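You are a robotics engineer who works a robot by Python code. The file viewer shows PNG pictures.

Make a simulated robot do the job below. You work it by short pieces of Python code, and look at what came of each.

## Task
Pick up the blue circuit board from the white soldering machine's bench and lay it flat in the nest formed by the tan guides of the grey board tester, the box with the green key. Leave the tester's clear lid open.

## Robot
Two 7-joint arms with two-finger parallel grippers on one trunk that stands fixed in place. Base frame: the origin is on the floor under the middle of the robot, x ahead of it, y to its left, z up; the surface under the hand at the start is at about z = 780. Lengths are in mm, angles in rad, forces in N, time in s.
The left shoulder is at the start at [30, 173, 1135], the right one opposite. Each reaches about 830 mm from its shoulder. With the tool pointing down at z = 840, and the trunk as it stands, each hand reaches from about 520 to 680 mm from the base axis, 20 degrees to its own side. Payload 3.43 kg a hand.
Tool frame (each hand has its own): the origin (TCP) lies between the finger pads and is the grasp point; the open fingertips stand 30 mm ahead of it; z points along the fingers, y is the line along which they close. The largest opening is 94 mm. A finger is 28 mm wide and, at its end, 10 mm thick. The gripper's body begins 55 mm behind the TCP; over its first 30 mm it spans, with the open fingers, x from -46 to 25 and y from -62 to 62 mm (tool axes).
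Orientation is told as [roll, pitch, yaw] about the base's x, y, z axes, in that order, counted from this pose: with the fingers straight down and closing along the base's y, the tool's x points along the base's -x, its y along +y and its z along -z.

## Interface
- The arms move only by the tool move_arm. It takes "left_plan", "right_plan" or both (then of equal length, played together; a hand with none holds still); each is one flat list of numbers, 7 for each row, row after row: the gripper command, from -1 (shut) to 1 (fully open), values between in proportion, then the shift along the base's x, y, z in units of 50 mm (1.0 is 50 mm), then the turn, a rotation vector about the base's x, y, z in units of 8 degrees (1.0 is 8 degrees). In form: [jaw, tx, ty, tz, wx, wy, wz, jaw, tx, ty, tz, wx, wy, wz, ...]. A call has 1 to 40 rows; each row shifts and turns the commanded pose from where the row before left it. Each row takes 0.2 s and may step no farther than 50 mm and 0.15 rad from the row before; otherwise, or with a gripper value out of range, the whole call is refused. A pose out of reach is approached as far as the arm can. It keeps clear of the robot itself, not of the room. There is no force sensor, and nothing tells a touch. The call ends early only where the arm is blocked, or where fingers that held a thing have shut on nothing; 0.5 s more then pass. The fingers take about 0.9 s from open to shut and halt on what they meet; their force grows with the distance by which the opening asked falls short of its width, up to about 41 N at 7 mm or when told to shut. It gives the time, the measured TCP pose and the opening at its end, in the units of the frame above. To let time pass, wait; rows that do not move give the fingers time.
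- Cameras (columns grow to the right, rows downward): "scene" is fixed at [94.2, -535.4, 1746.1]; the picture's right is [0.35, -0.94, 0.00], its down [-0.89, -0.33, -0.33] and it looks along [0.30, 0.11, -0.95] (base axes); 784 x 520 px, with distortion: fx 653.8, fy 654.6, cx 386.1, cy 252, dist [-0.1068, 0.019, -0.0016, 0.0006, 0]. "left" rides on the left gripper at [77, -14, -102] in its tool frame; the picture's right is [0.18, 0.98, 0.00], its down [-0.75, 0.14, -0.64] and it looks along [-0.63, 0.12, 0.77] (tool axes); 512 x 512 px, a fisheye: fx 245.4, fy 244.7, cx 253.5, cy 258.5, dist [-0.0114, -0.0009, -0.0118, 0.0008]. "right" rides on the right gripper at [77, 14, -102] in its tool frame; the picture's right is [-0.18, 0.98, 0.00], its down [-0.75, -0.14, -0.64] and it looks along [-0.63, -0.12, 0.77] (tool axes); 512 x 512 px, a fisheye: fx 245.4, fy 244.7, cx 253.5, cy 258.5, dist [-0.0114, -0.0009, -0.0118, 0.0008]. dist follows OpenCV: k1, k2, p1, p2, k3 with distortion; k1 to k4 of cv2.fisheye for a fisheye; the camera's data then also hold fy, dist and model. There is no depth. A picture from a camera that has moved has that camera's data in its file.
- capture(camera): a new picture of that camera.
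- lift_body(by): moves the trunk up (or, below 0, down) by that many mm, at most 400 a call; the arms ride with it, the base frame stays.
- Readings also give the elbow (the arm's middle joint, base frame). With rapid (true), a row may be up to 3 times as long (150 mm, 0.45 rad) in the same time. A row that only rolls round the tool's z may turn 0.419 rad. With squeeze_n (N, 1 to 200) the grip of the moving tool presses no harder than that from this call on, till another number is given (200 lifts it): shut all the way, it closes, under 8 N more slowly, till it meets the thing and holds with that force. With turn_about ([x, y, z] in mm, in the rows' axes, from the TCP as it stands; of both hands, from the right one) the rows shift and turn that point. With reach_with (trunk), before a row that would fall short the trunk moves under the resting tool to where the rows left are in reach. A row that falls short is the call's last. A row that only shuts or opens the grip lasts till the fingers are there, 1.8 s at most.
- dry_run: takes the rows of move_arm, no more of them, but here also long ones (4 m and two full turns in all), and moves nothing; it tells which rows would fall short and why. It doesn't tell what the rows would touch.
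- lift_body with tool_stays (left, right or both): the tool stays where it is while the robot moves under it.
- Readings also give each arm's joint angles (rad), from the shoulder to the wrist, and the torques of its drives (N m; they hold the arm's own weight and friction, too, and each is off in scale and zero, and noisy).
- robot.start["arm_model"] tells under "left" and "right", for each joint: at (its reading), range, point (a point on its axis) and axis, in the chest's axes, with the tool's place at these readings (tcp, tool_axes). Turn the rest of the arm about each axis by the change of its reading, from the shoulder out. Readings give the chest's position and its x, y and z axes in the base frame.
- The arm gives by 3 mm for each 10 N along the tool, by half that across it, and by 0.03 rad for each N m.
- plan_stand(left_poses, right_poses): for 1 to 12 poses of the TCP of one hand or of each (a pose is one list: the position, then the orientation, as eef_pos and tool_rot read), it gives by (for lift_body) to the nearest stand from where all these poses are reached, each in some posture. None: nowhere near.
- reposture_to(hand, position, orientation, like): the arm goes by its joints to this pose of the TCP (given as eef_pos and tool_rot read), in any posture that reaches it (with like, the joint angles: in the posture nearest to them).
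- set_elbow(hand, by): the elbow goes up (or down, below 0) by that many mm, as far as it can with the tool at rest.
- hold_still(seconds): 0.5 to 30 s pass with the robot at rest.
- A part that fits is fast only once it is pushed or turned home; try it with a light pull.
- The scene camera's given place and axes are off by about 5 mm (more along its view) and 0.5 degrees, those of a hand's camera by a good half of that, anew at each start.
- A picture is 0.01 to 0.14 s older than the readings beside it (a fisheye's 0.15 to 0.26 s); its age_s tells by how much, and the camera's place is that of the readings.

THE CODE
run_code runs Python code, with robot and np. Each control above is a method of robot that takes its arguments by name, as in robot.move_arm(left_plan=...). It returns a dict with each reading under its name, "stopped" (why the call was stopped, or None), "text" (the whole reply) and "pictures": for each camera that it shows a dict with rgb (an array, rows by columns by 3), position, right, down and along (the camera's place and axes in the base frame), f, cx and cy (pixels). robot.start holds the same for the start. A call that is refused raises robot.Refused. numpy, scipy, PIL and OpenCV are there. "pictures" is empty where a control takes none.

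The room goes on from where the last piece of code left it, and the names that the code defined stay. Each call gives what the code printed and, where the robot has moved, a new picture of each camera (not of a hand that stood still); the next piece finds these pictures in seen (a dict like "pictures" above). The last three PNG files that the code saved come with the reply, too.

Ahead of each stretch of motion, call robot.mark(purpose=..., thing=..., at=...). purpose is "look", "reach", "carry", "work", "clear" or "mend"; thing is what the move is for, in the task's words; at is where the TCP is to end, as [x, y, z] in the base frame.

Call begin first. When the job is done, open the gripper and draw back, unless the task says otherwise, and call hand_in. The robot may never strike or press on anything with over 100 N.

Request:
begin()

```text
The code runs in /workdir/runs/start0.
t: 0.0
left_eef_pos: [452.1, -80.0, 1031.1]
left_tool_rot: [-0.001, -0.001, 0.0]
left_grip_width: 93.8
left_joint angles: [-0.682, 0.845, -0.166, 1.499, -0.202, 1.004, 0.688]
left_joint torques: [-4.69, -12.71, 3.41, -4.54, 0.08, 0.08, -0.01]
left_elbow: [238.6, 85.0, 1367.3]
right_eef_pos: [147.5, -526.0, 1019.0]
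right_tool_rot: [0.001, -0.001, 0.0]
right_grip_width: 93.9
right_joint angles: [0.977, 0.035, -0.227, 2.053, -0.173, 0.735, -1.093]
right_joint torques: [-0.91, -10.77, 1.02, -4.82, 0.01, 0.01, -0.05]
right_elbow: [48.4, -323.3, 1421.3]
trunk travel left (down, up): [-252.0, 158.0]
chest position: [-0.3, 0.4, 1135.4]
chest axes: [[1.0, 0.0, 0.0], [0.0, 1.0, 0.0], [0.0, 0.0, 1.0]]
at 0 s; pictures: scene, right, left
```

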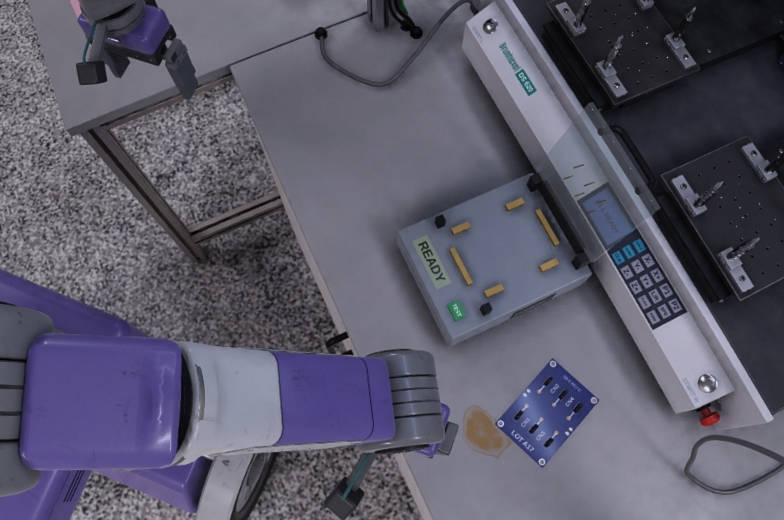

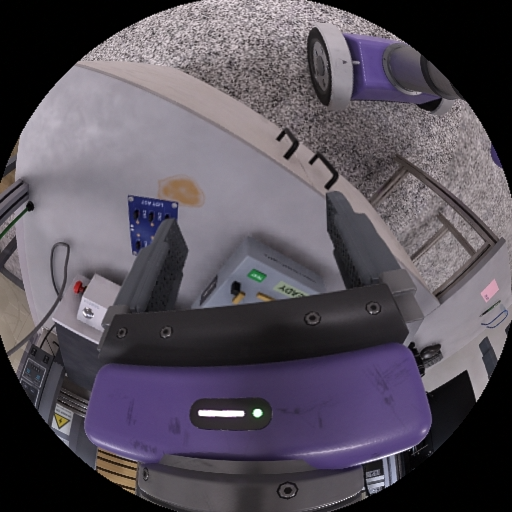

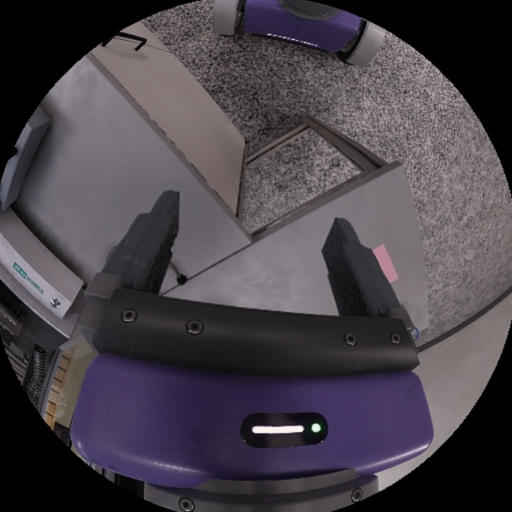

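```python
from PIL import Image
import cv2
print(robot.start.keys())
P=robot.start['pictures']
for k,v in P.items():
    print(k,{a:b for a,b in v.items() if a!='rgb'})
print(robot.start['arm_model'])
def crop(p,box,s,name):
    im=Image.fromarray(p['rgb']).crop(box)
    im=im.resize((im.width*s,im.height*s),Image.BICUBIC); im.save(name)
crop(P['scene'],(480,345,620,485),7,'a.png')
crop(P['scene'],(385,150,625,360),5,'b.png')
crop(P['right'],(100,160,340,330),5,'c.png')
```

```text
dict_keys(['stopped', 'text', 't', 'left_eef_pos', 'left_tool_rot', 'left_grip_width', 'left_joint angles', 'left_joint torques', 'left_elbow', 'right_eef_pos', 'right_tool_rot', 'right_grip_width', 'right_joint angles', 'right_joint torques', 'right_elbow', 'trunk travel left (down, up)', 'chest position', 'chest axes', 'pictures', 'arm_model'])
scene {'position': array([  94.2, -535.4, 1746.1]), 'right': array([ 0.3496, -0.9369,  0.    ]), 'down': array([-0.8859, -0.3306, -0.3255]), 'along': array([ 0.3049,  0.1138, -0.9455]), 'f': 653.8, 'cx': 386.1, 'cy': 252.0, 'fy': 654.6, 'dist': array([-0.1068,  0.019 , -0.0016,  0.0006,  0.    ]), 'model': 'radial', 'age_s': 0.098}
right {'position': array([  70.2, -511.7, 1121.6]), 'right': array([ 0.1832,  0.9831, -0.0012]), 'down': array([ 0.7532, -0.1396,  0.6428]), 'along': array([ 0.6317, -0.1186, -0.766 ]), 'f': 245.4, 'cx': 253.5, 'cy': 258.5, 'fy': 244.7, 'dist': array([-0.0114, -0.0009, -0.0118,  0.0008]), 'model': 'fisheye', 'age_s': 0.231}
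left {'position': array([ 375.1,  -93.6, 1133.7]), 'right': array([-1.858e-01,  9.826e-01,  4.000e-04]), 'down': array([0.7538, 0.1422, 0.6415]), 'along': array([ 0.6303,  0.1195, -0.7671]), 'f': 245.4, 'cx': 253.5, 'cy': 258.5, 'fy': 244.7, 'dist': array([-0.0114, -0.0009, -0.0118,  0.0008]), 'model': 'fisheye', 'age_s': 0.236}
{'left': {'at': [-0.68277, 0.84544, -0.16581, 1.49871, -0.20298, 1.00322, 0.68696], 'range': [[-2.25147, 2.25147], [-1.46608, 2.05949], [-2.56563, 2.56563], [0.03491, 2.56563], [-2.86234, 2.86234], [-2.00713, 2.00713], [-3.00197, 3.00197]], 'point': [[30.0, 119.2, -148.5], [30.0, 173.4, 0.0], [86.1, 152.5, 75.9], [238.9, 85.3, 232.0], [319.9, 28.1, 210.1], [451.9, -80.1, 101.3], [451.9, -80.1, 31.3]], 'axis': [[0.0, 0.3429, 0.9394], [0.631, 0.7288, -0.266], [-0.5805, 0.216, -0.7851], [0.5374, 0.826, -0.17], [-0.652, 0.5348, 0.5376], [0.6342, 0.7732, -0.0001], [0.0, 0.0001, 1.0]], 'slides': [False, False, False, False, False, False, False], 'tcp': [451.9, -80.2, -103.7], 'tool_axes': [[-1.0, -0.0001, 0.0], [-0.0001, 1.0, -0.0001], [0.0, -0.0001, -1.0]]}, 'right': {'at': [0.97738, 0.03473, -0.22672, 2.05321, -0.17349, 0.73409, -1.0924], 'range': [[-2.25147, 2.25147], [-1.46608, 2.05949], [-2.56563, 2.56563], [0.03491, 2.56563], [-2.86234, 2.86234], [-2.00713, 2.00713], [-3.00197, 3.00197]], 'point': [[30.0, -119.2, -148.5], [30.0, -173.4, 0.0], [31.9, -209.2, 89.9], [49.0, -323.3, 287.0], [84.8, -405.8, 239.7], [147.2, -526.2, 89.4], [147.2, -526.2, 19.4]], 'axis': [[0.0, 0.3429, -0.9394], [0.8291, 0.5253, 0.1917], [0.0194, -0.3697, 0.9289], [0.9335, 0.3395, 0.1156], [0.3083, -0.5947, -0.7425], [0.8878, 0.4603, 0.0], [-0.0001, 0.0, -1.0]], 'slides': [False, False, False, False, False, False, False], 'tcp': [147.2, -526.2, -115.6], 'tool_axes': [[-1.0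, 0.0001, 0.0001], [0.0001, 1.0, 0.0], [-0.0001, 0.0, -1.0]]}}
at 0 s; pictures: a.png, b.png, c.png
```

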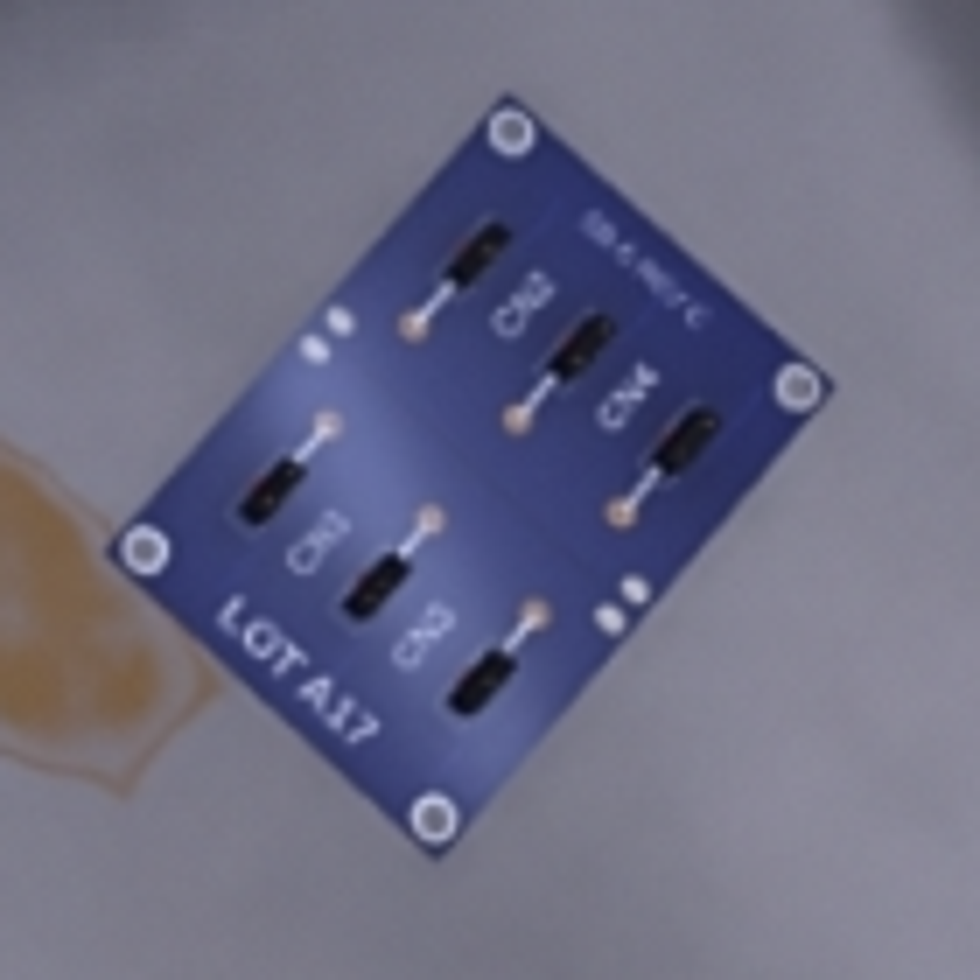

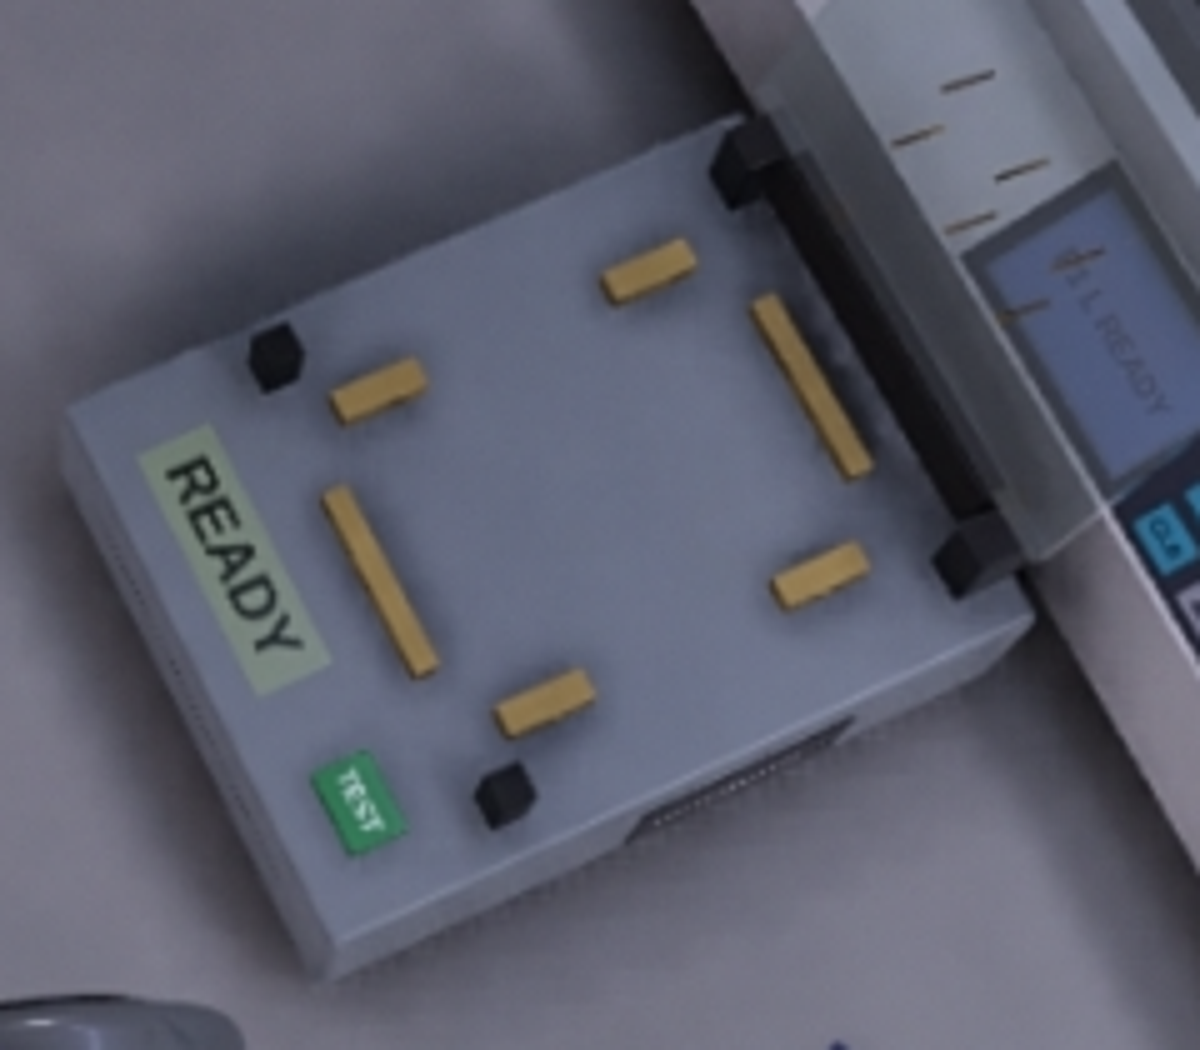

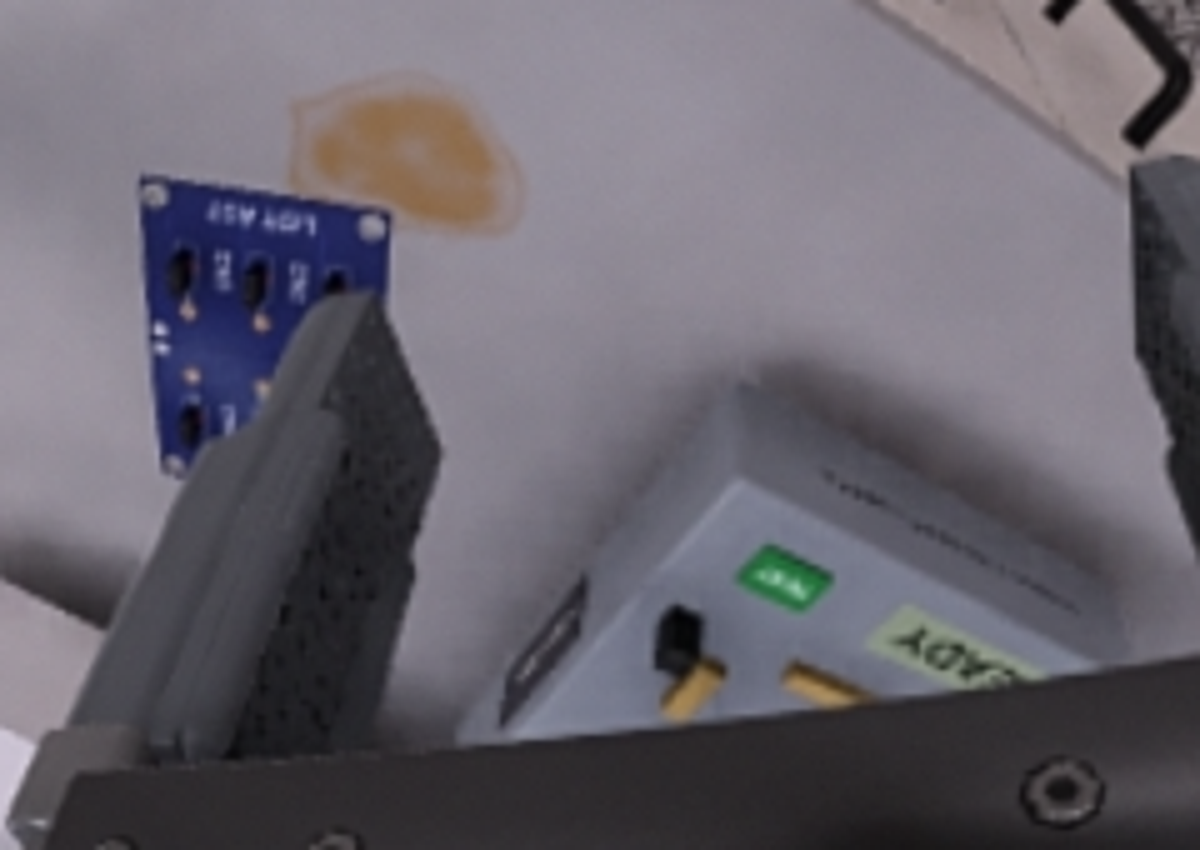

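```python
def Kof(p): return np.array([[p['f'],0,p['cx']],[0,p['fy'],p['cy']],[0,0,1.]])
def Rof(p): return np.array([p['right'],p['down'],p['along']]).T
def ray(p,uv):
    pt=np.array(uv,float).reshape(1,1,2)
    if p['model']=='fisheye': n=cv2.fisheye.undistortPoints(pt,Kof(p),np.array(p['dist'],float))
    else: n=cv2.undistortPoints(pt,Kof(p),np.array(p['dist'],float))
    d=Rof(p)@np.array([n[0,0,0],n[0,0,1],1.]); return np.array(p['position'],float),d/np.linalg.norm(d)
def onz(p,uv,z):
    o,d=ray(p,uv); return o+d*(z-o[2])/d[2]
def proj(p,X):
    X=np.atleast_2d(np.array(X,float)); c=(X-p['position'])@Rof(p)
    if p['model']=='fisheye':
        r=np.hypot(c[:,0],c[:,1]); th=np.arctan2(r,c[:,2]); k=p['dist']
        td=th*(1+k[0]*th**2+k[1]*th**4+k[2]*th**6+k[3]*th**8)
        return np.c_[p['f']*td*c[:,0]/r+p['cx'],p['fy']*td*c[:,1]/r+p['cy']]
    return cv2.projectPoints(c,np.zeros(3),np.zeros(3),Kof(p),np.array(p['dist'],float))[0].reshape(-1,2)
def tri(*obs):
    A=np.zeros((3,3));b=np.zeros(3);rs=[]
    for p,uv in obs:
        o,d=ray(p,uv);M=np.eye(3)-np.outer(d,d);A+=M;b+=M@o;rs.append((o,M))
    X=np.linalg.solve(A,b);return X,[np.linalg.norm(M@(X-o)) for o,M in rs]
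def un(box,s): return lambda x,y:(box[0]+(x+.5)/s-.5,box[1]+(y+.5)/s-.5)
np.set_printoptions(precision=2,suppress=True)
S=P['scene'];R0=P['right'];L0=P['left']
a=un((480,345),7);b=un((385,150),5);c=un((100,160),5)
print('hole1',tri((S,a(145,549)),(R0,c(372,227))))
print('hole2',tri((S,a(434,818)),(R0,c(154,192))))
print('hole3',tri((S,a(798,387)),(R0,c(175,464))))
print('test key',tri((S,b(360,800)),(R0,c(786,580))))
print('corner',tri((S,b(336,940)),(R0,c(740,480))))
print('corner bottom',tri((S,b(325,982)),(R0,c(735,370))))
C=[onz(S,a(*q),782) for q in [(104,552),(437,862),(838,386),(507,91)]]
print(np.array(C),[np.linalg.norm(C[i]-C[i-1]) for i in range(4)])
for z in (830,840,850):
  print(z,np.array([onz(S,b(*q),z) for q in [(348,487),(439,665),(752,303),(848,477),(347,421),(426,384),(617,303),(695,267),(498,708),(581,670),(773,580),(856,543)]]))
```

```text
hole1 (array([ 216.31, -665.82,  786.14]), [np.float64(1.5375071942103768), np.float64(1.5375071942104799)])
hole2 (array([ 185.22, -737.86,  784.24]), [np.float64(1.221576094013737), np.float64(1.2215760940137637)])
hole3 (array([ 295.31, -786.59,  780.98]), [np.float64(1.6426831506510104), np.float64(1.6426831506509105)])
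test key (array([ 339.73, -553.81,  839.45]), [np.float64(3.025426010173242), np.float64(3.0254260101733137)])
corner (array([ 299.55, -560.59,  835.85]), [np.float64(3.179800979231077), np.float64(3.1798009792309245)])
corner bottom (array([ 299.7 , -563.31,  775.94]), [np.float64(3.459266888853888), np.float64(3.4592668888535716)])
[[ 214.49 -657.52  782.  ]
 [ 178.37 -740.89  782.  ]
 [ 299.44 -793.31  782.  ]
 [ 335.61 -709.34  782.  ]] [np.float64(131.73759880051986), np.float64(90.85728251295761), np.float64(131.93788111948137), np.float64(91.43013310511223)]
830 [[ 432.37 -517.29  830.  ]
 [ 389.42 -559.82  830.  ]
 [ 531.87 -614.19  830.  ]
 [ 487.88 -657.12  830.  ]
 [ 452.13 -510.36  830.  ]
 [ 471.74 -528.91  830.  ]
 [ 517.29 -575.37  830.  ]
 [ 537.14 -594.41  830.  ]
 [ 383.02 -580.04  830.  ]
 [ 402.47 -599.4   830.  ]
 [ 448.81 -644.83  830.  ]
 [ 468.61 -665.03  830.  ]]
840 [[ 428.68 -517.49  840.  ]
 [ 386.2  -559.56  840.  ]
 [ 527.1  -613.33  840.  ]
 [ 483.58 -655.79  840.  ]
 [ 448.22 -510.63  840.  ]
 [ 467.62 -528.98  840.  ]
 [ 512.67 -574.94  840.  ]
 [ 532.31 -593.76  840.  ]
 [ 379.87 -579.55  840.  ]
 [ 399.11 -598.7   840.  ]
 [ 444.94 -643.63  840.  ]
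 [ 464.53 -663.61  840.  ]]
850 [[ 424.99 -517.69  850.  ]
 [ 382.98 -559.29  850.  ]
 [ 522.32 -612.47  850.  ]
 [ 479.29 -654.46  850.  ]
 [ 444.32 -510.9   850.  ]
 [ 463.49 -529.05  850.  ]
 [ 508.05 -574.5   850.  ]
 [ 527.47 -593.12  850.  ]
 [ 376.72 -579.07  850.  ]
 [ 395.74 -598.    850.  ]
 [ 441.07 -642.44  850.  ]
 [ 460.44 -662.2   850.  ]]
at 0 s; pictures: none, as the robot has not moved
```

```python
from scipy.spatial.transform import Rotation as Ro
from PIL import ImageDraw
R_down=np.diag([-1.,1,-1])
def Rtool(rpy): return Ro.from_euler('xyz',rpy).as_matrix()@R_down
def overlay(p,box,s,name,pts=(),polys=(),gain=1.0):
    arr=p['rgb']
    if gain!=1: arr=(255*(arr/255.)**(1/gain)).astype(np.uint8)
    im=Image.fromarray(arr).crop(box); im=im.resize((im.width*s,im.height*s),Image.BICUBIC)
    d=ImageDraw.Draw(im); f=lambda X:[((u-box[0]+.5)*s-.5,(v-box[1]+.5)*s-.5) for u,v in proj(p,X)]
    if len(pts):
        for x,y in f(pts): d.ellipse([x-3,y-3,x+3,y+3],outline='red')
    for pl in polys:
        pl=np.array(pl); q=np.vstack([np.linspace(pl[i-1],pl[i],12) for i in range(len(pl))]); d.line(f(q),fill='lime')
    im.save(name)
st=robot.start
T=np.array(st['right_eef_pos']);Rt=Rtool(st['right_tool_rot'])
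fp=np.array([[x,y,z] for x in(-14,0,14) for y in(-47,47) for z in (0,30)])
overlay(R0,(90,160,430,340),4,'a.png',pts=T+fp@Rt.T,gain=1.6)
def rows(p0,p1,dyaw,n,jaw,ease=True):
    s=np.linspace(0,1,n+1)
    if ease: s=s*s*(3-2*s)
    out=[]
    for ds in np.diff(s):
        out+=[jaw,*((np.array(p1,float)-p0)*ds/50),0,0,np.degrees(dyaw)*ds/8]
    return [float(x) for x in out]
pl=rows(T,[257,-725,880],np.radians(-23.3),9,1)+rows(np.array([257,-725,880]),[257,-725,810],0,4,1)+rows(np.array([257,-725,810]),[257,-725,920],0,4,1)+rows(np.array([257,-725,920]),[456,-586,920],np.radians(-21),9,1)+rows(np.array([456,-586,920]),[456,-586,866],0,4,1)
print(robot.dry_run(right_plan=pl)['text'])
```

```text
every row is in reach
at 0 s; pictures: scene, a.png
```

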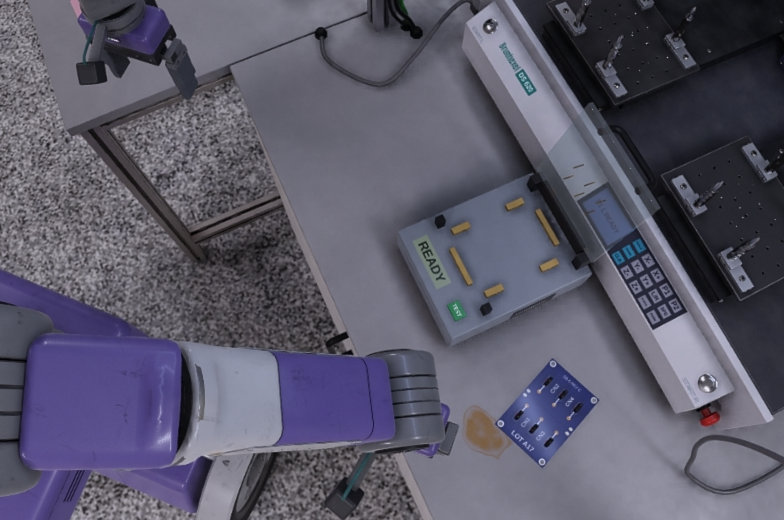

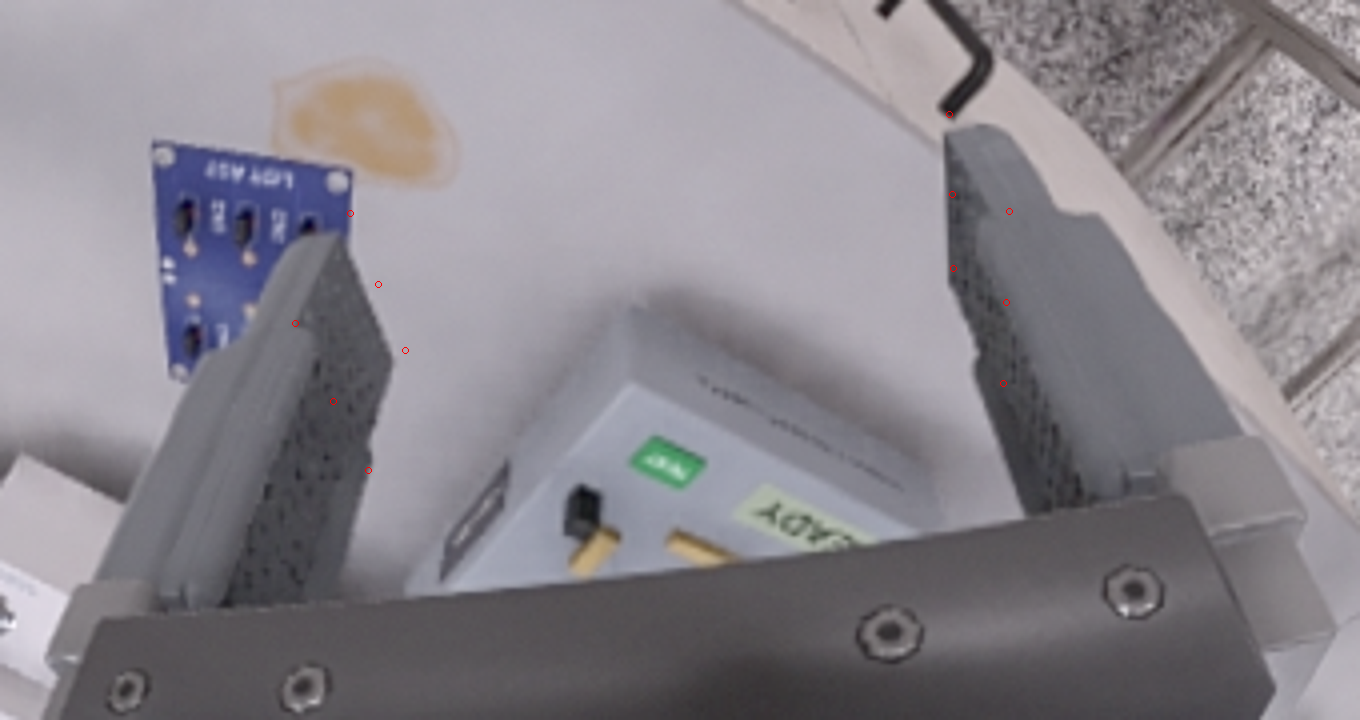

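```python
cmd=np.array(st['right_eef_pos'],float); cyaw=0.
LOG=[]
def rd(r):
    LOG.append(r)
    print(r['stopped'],r['t'],r['right_eef_pos'],r['right_tool_rot'],r['right_grip_width'],r['right_joint torques'],r.get('chest position'))
tgt=np.array([256,-725,890.]);y=np.radians(-23.3)
robot.mark(purpose='reach',thing='blue circuit board',at=tgt.tolist())
r=robot.move_arm(right_plan=rows(cmd,tgt,y-cyaw,10,1)); cmd=tgt;cyaw=y; rd(r)
r1=robot.capture(camera='right'); R1=r1['pictures']['right']; print(r1['text']); print({k:v for k,v in R1.items() if k!='rgb'})
crop(R1,(130,100,400,330),4,'a.png')
```

```text
None 2.5 [255.4, -724.8, 888.9] [0.004, 0.005, -0.404] 93.9 [-2.85, -19.85, -0.11, -5.67, -0.01, -0.05, -0.1] [-0.2, 0.3, 1135.4]
taken
{'position': array([ 189.5, -682.8,  991.1]), 'right': array([0.56, 0.83, 0.  ]), 'down': array([ 0.64, -0.43,  0.64]), 'along': array([ 0.53, -0.35, -0.77]), 'f': 245.4, 'cx': 253.5, 'cy': 258.5, 'fy': 244.7, 'dist': array([-0.01, -0.  , -0.01,  0.  ]), 'model': 'fisheye', 'age_s': 0.204}
at 2 s; pictures: scene, right, a.png
```

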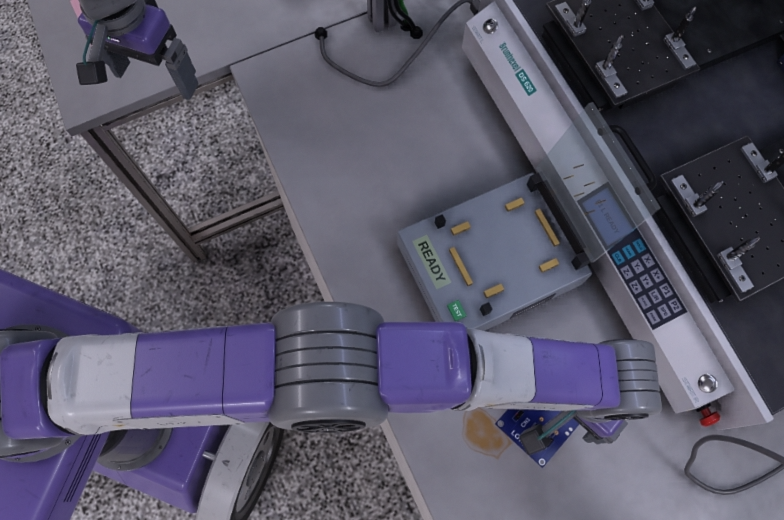

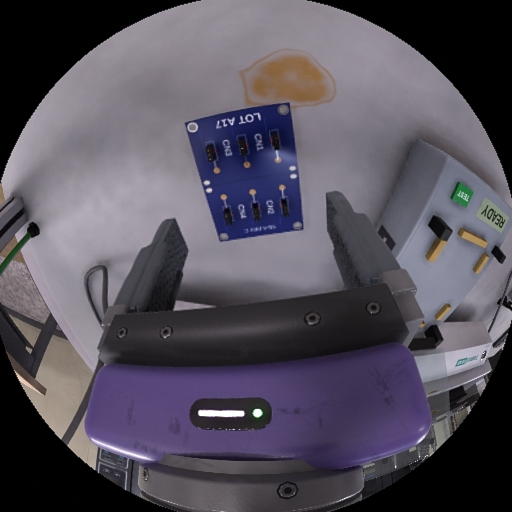

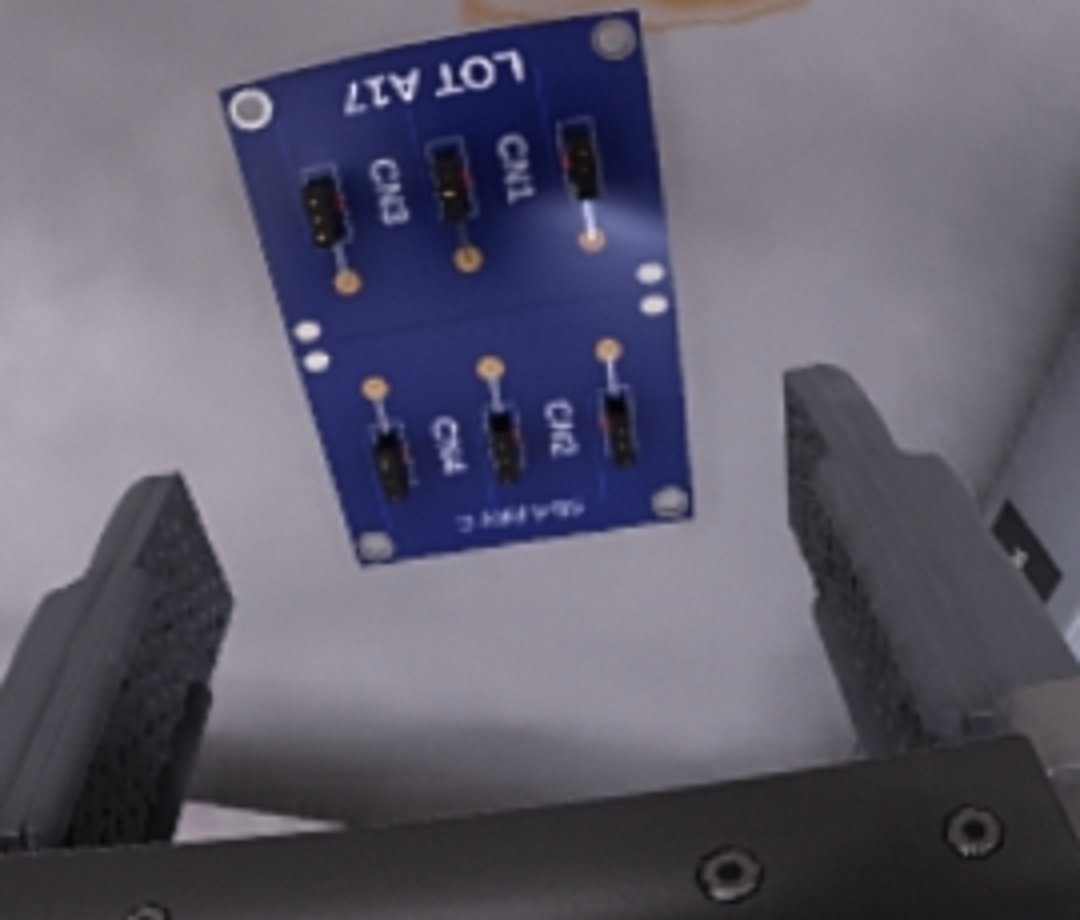

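```python
np.set_printoptions(precision=3,suppress=True)
d=un((130,100),4)
print(tri((R1,d(613,38)),(R0,c(372,227))))
print(tri((R1,d(250,108)),(R0,c(154,192))))
print(tri((R1,d(375,546)),(R0,c(175,464))))
T1=np.array(r['right_eef_pos']);Rt1=Rtool(r['right_tool_rot'])
for z in (780,782,784):
    C1=np.array([onz(R1,d(*q),z) for q in [(638,9),(220,90),(361,569),(692,518)]])
    print(z,[round(np.linalg.norm(C1[i]-C1[i-1]),1) for i in range(4)],C1.mean(0)); print((C1-T1)@Rt1)
def ontool(p,T,Rt,uv,z):
    o,dd=ray(p,uv);o=(o-T)@Rt;dd=dd@Rt;return o+dd*(z-o[2])/dd[2]
for q in [(178,472),(234,600),(784,372),(787,520)]: print(ontool(R1,T1,Rt1,d(*q),30))
print((R1['position']-T1)@Rt1, Rt1.T@Rof(R1))
overlay(R1,(370,130,512,350),5,'a.png')
overlay(R1,(140,200,220,300),10,'b.png',gain=1.6)
overlay(R1,(310,180,390,280),10,'c.png',gain=1.6)
```

```text
(array([ 217.732, -671.031,  778.103]), [np.float64(1.0153255539000468), np.float64(1.0153255539000863)])
(array([ 185.888, -742.537,  778.482]), [np.float64(0.29812509275904014), np.float64(0.2981250927592277)])
(array([ 293.815, -789.142,  779.592]), [np.float64(1.1622468280685176), np.float64(1.1622468280685214)])
780 [np.float64(128.2), np.float64(88.5), np.float64(129.1), np.float64(88.3)] [ 254.8   -730.422  780.   ]
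[[ 61.728  39.283 109.368]
 [ 62.501 -49.22  109.018]
 [-66.557 -50.852 108.366]
 [-66.483  37.425 108.72 ]]
782 [np.float64(127.0), np.float64(87.7), np.float64(127.8), np.float64(87.4)] [ 254.181 -729.971  782.   ]
[[ 61.879  39.035 107.368]
 [ 62.644 -48.629 107.021]
 [-65.191 -50.246 106.375]
 [-65.118  37.195 106.725]]
784 [np.float64(125.8), np.float64(86.8), np.float64(126.6), np.float64(86.6)] [ 253.563 -729.52   784.   ]
[[ 62.029  38.787 105.367]
 [ 62.787 -48.039 105.024]
 [-63.825 -49.64  104.384]
 [-63.753  36.965 104.731]]
[ 11.889 -51.268  30.   ]
[-14.872 -50.942  30.   ]
[11.61  44.453 30.   ]
[-15.578  44.258  30.   ]
[  77.615   13.121 -101.762] [[-0.185 -0.752 -0.632]
 [ 0.983 -0.141 -0.12 ]
 [ 0.001 -0.644  0.765]]
at 2 s; pictures: a.png, b.png, c.png
```

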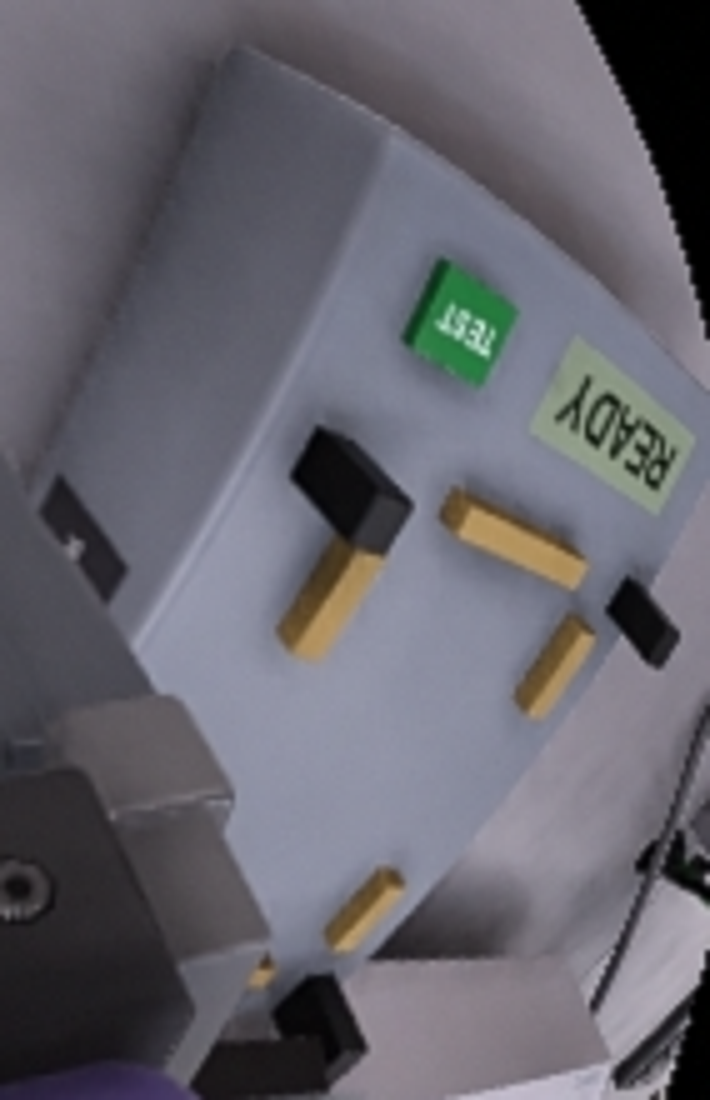

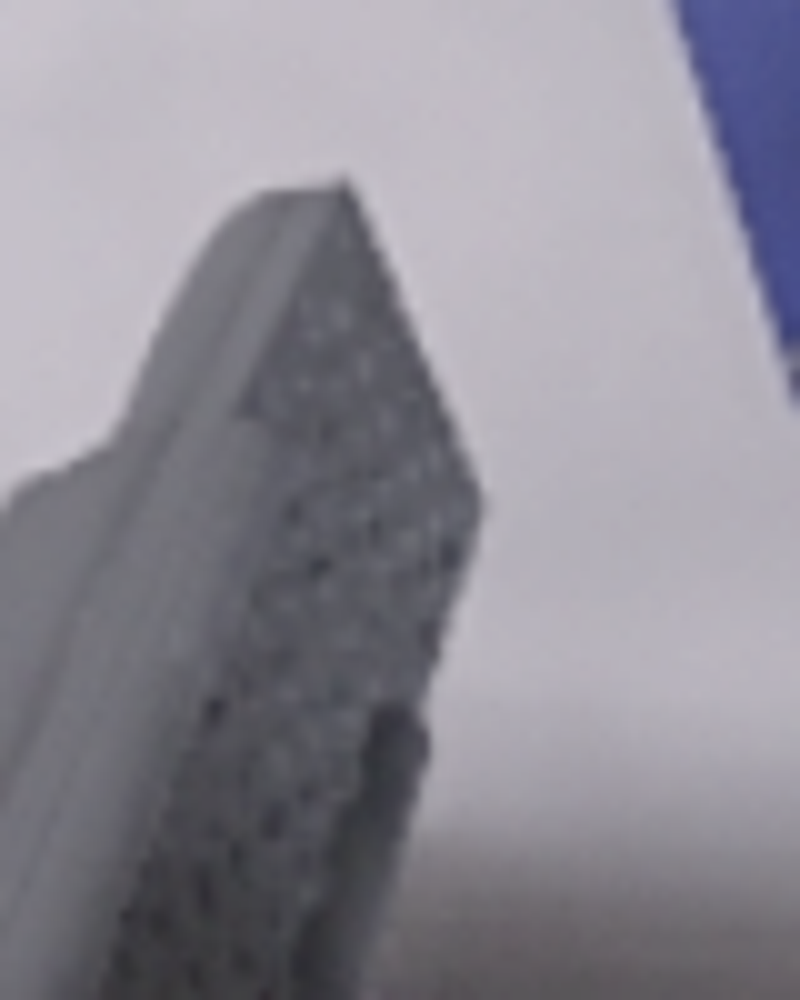

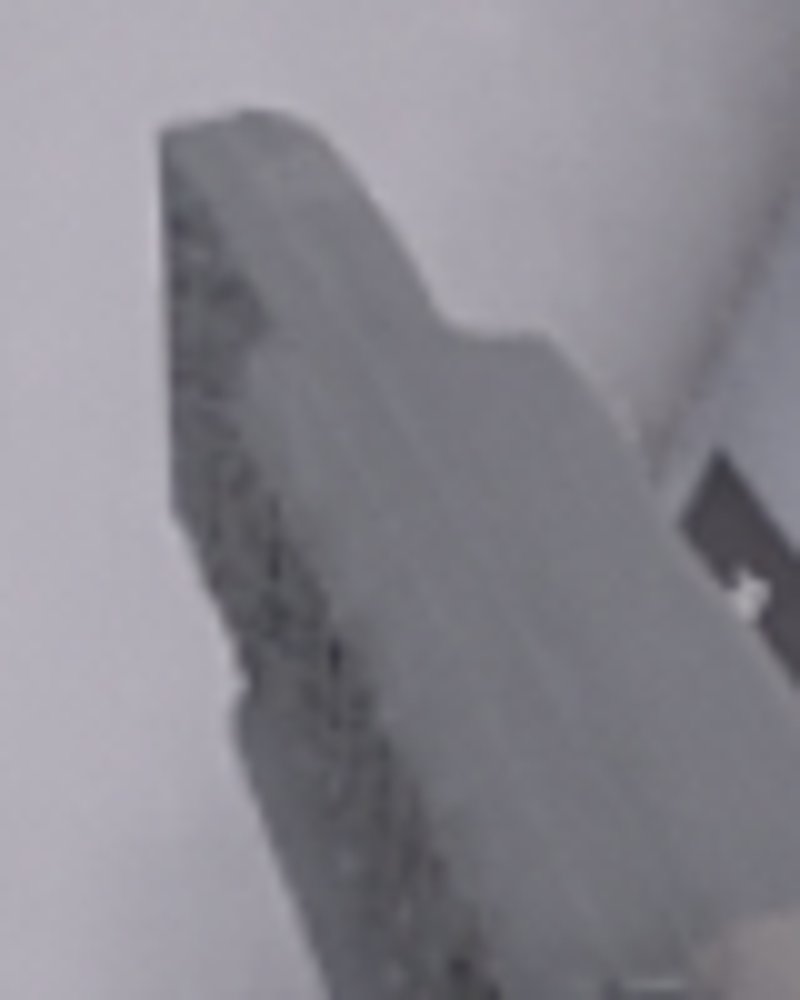

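```python
tgt=cmd+Rt1@np.array([-0.3,-2.0,0]); tgt[2]=824; y=np.radians(-23.9)
robot.mark(purpose='reach',thing='blue circuit board',at=tgt.tolist())
r=robot.move_arm(right_plan=rows(cmd,tgt,y-cyaw,5,1)); cmd=tgt;cyaw=y; rd(r); print(cmd,cyaw)
R2=robot.capture(camera='right')['pictures']['right']
T2=np.array(r['right_eef_pos']);Rt2=Rtool(r['right_tool_rot'])
crop(R2,(130,90,400,330),4,'a.png')
```

```text
None 3.8 [255.1, -728.0, 824.6] [-0.004, -0.001, -0.413] 93.9 [-2.6, -19.38, -0.17, -5.75, -0.01, 0.11, 0.02] [-0.3, 0.3, 1135.4]
[ 255.49  -726.957  824.   ] -0.41713369122664473
at 4 s; pictures: scene, right, a.png
```

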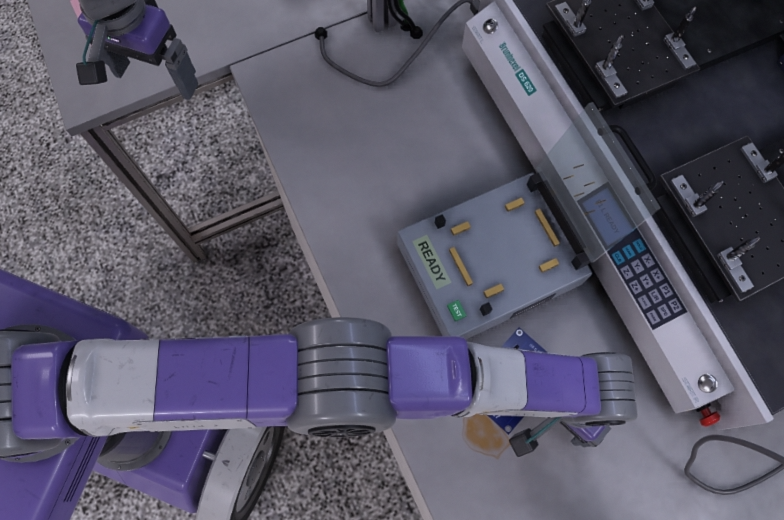

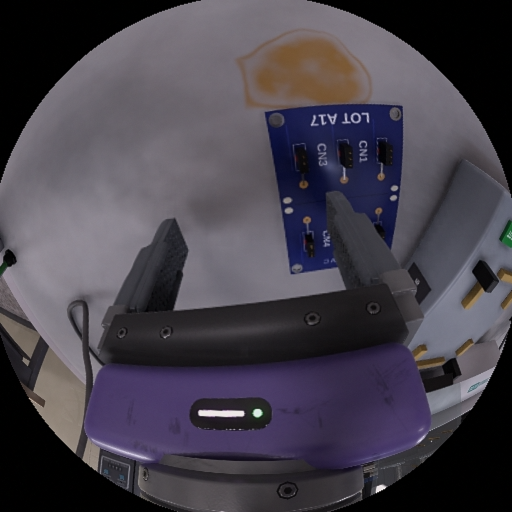

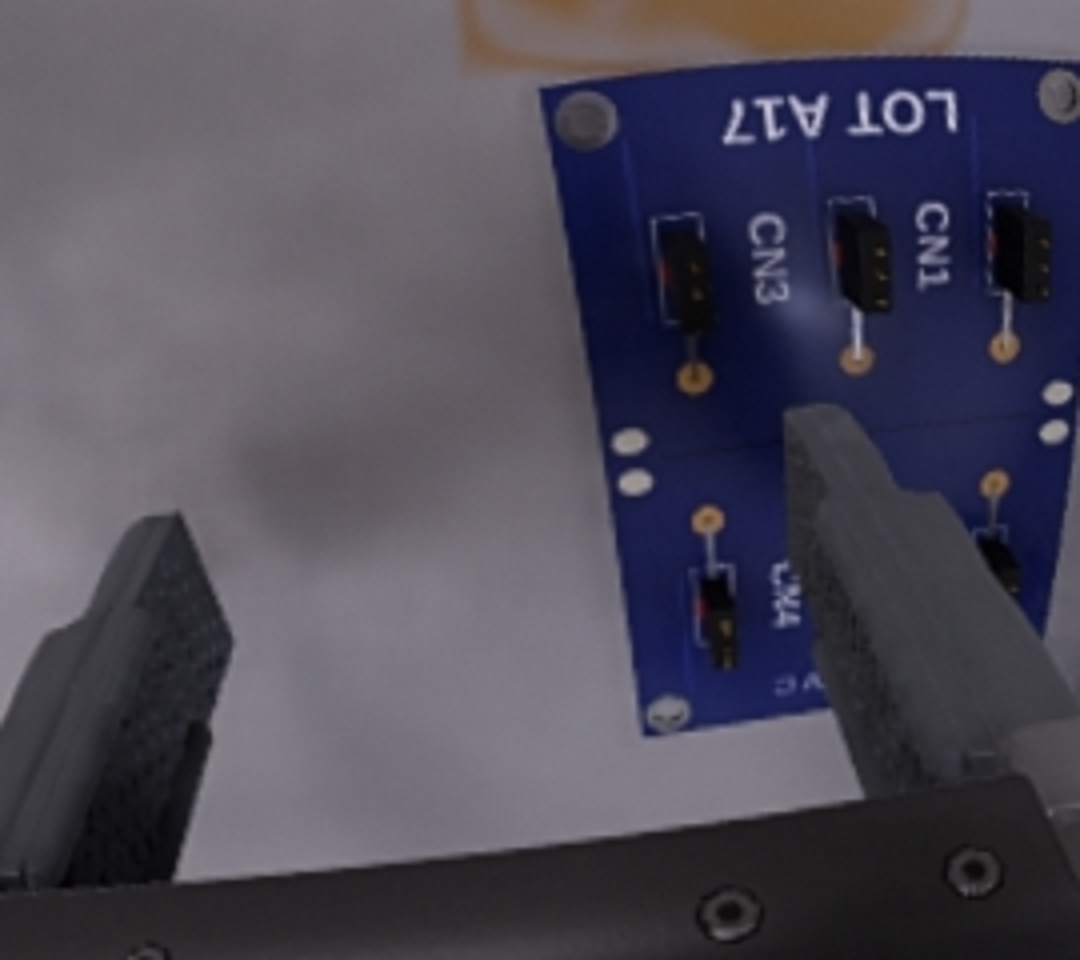

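```python
R2b=robot.capture(camera='right')['pictures']['right']
S2=robot.capture(camera='scene')['pictures']['scene']
print(np.abs(R2b['rgb'].astype(int)-R2['rgb']).mean())
overlay(R2b,(250,90,430,290),6,'a.png',gain=1.3)
overlay(S2,(440,280,620,460),5,'b.png')
overlay(R2b,(380,140,512,400),4,'c.png',gain=1.2)
```

```text
0.9613634745279948
at 4 s; pictures: a.png, b.png, c.png
```

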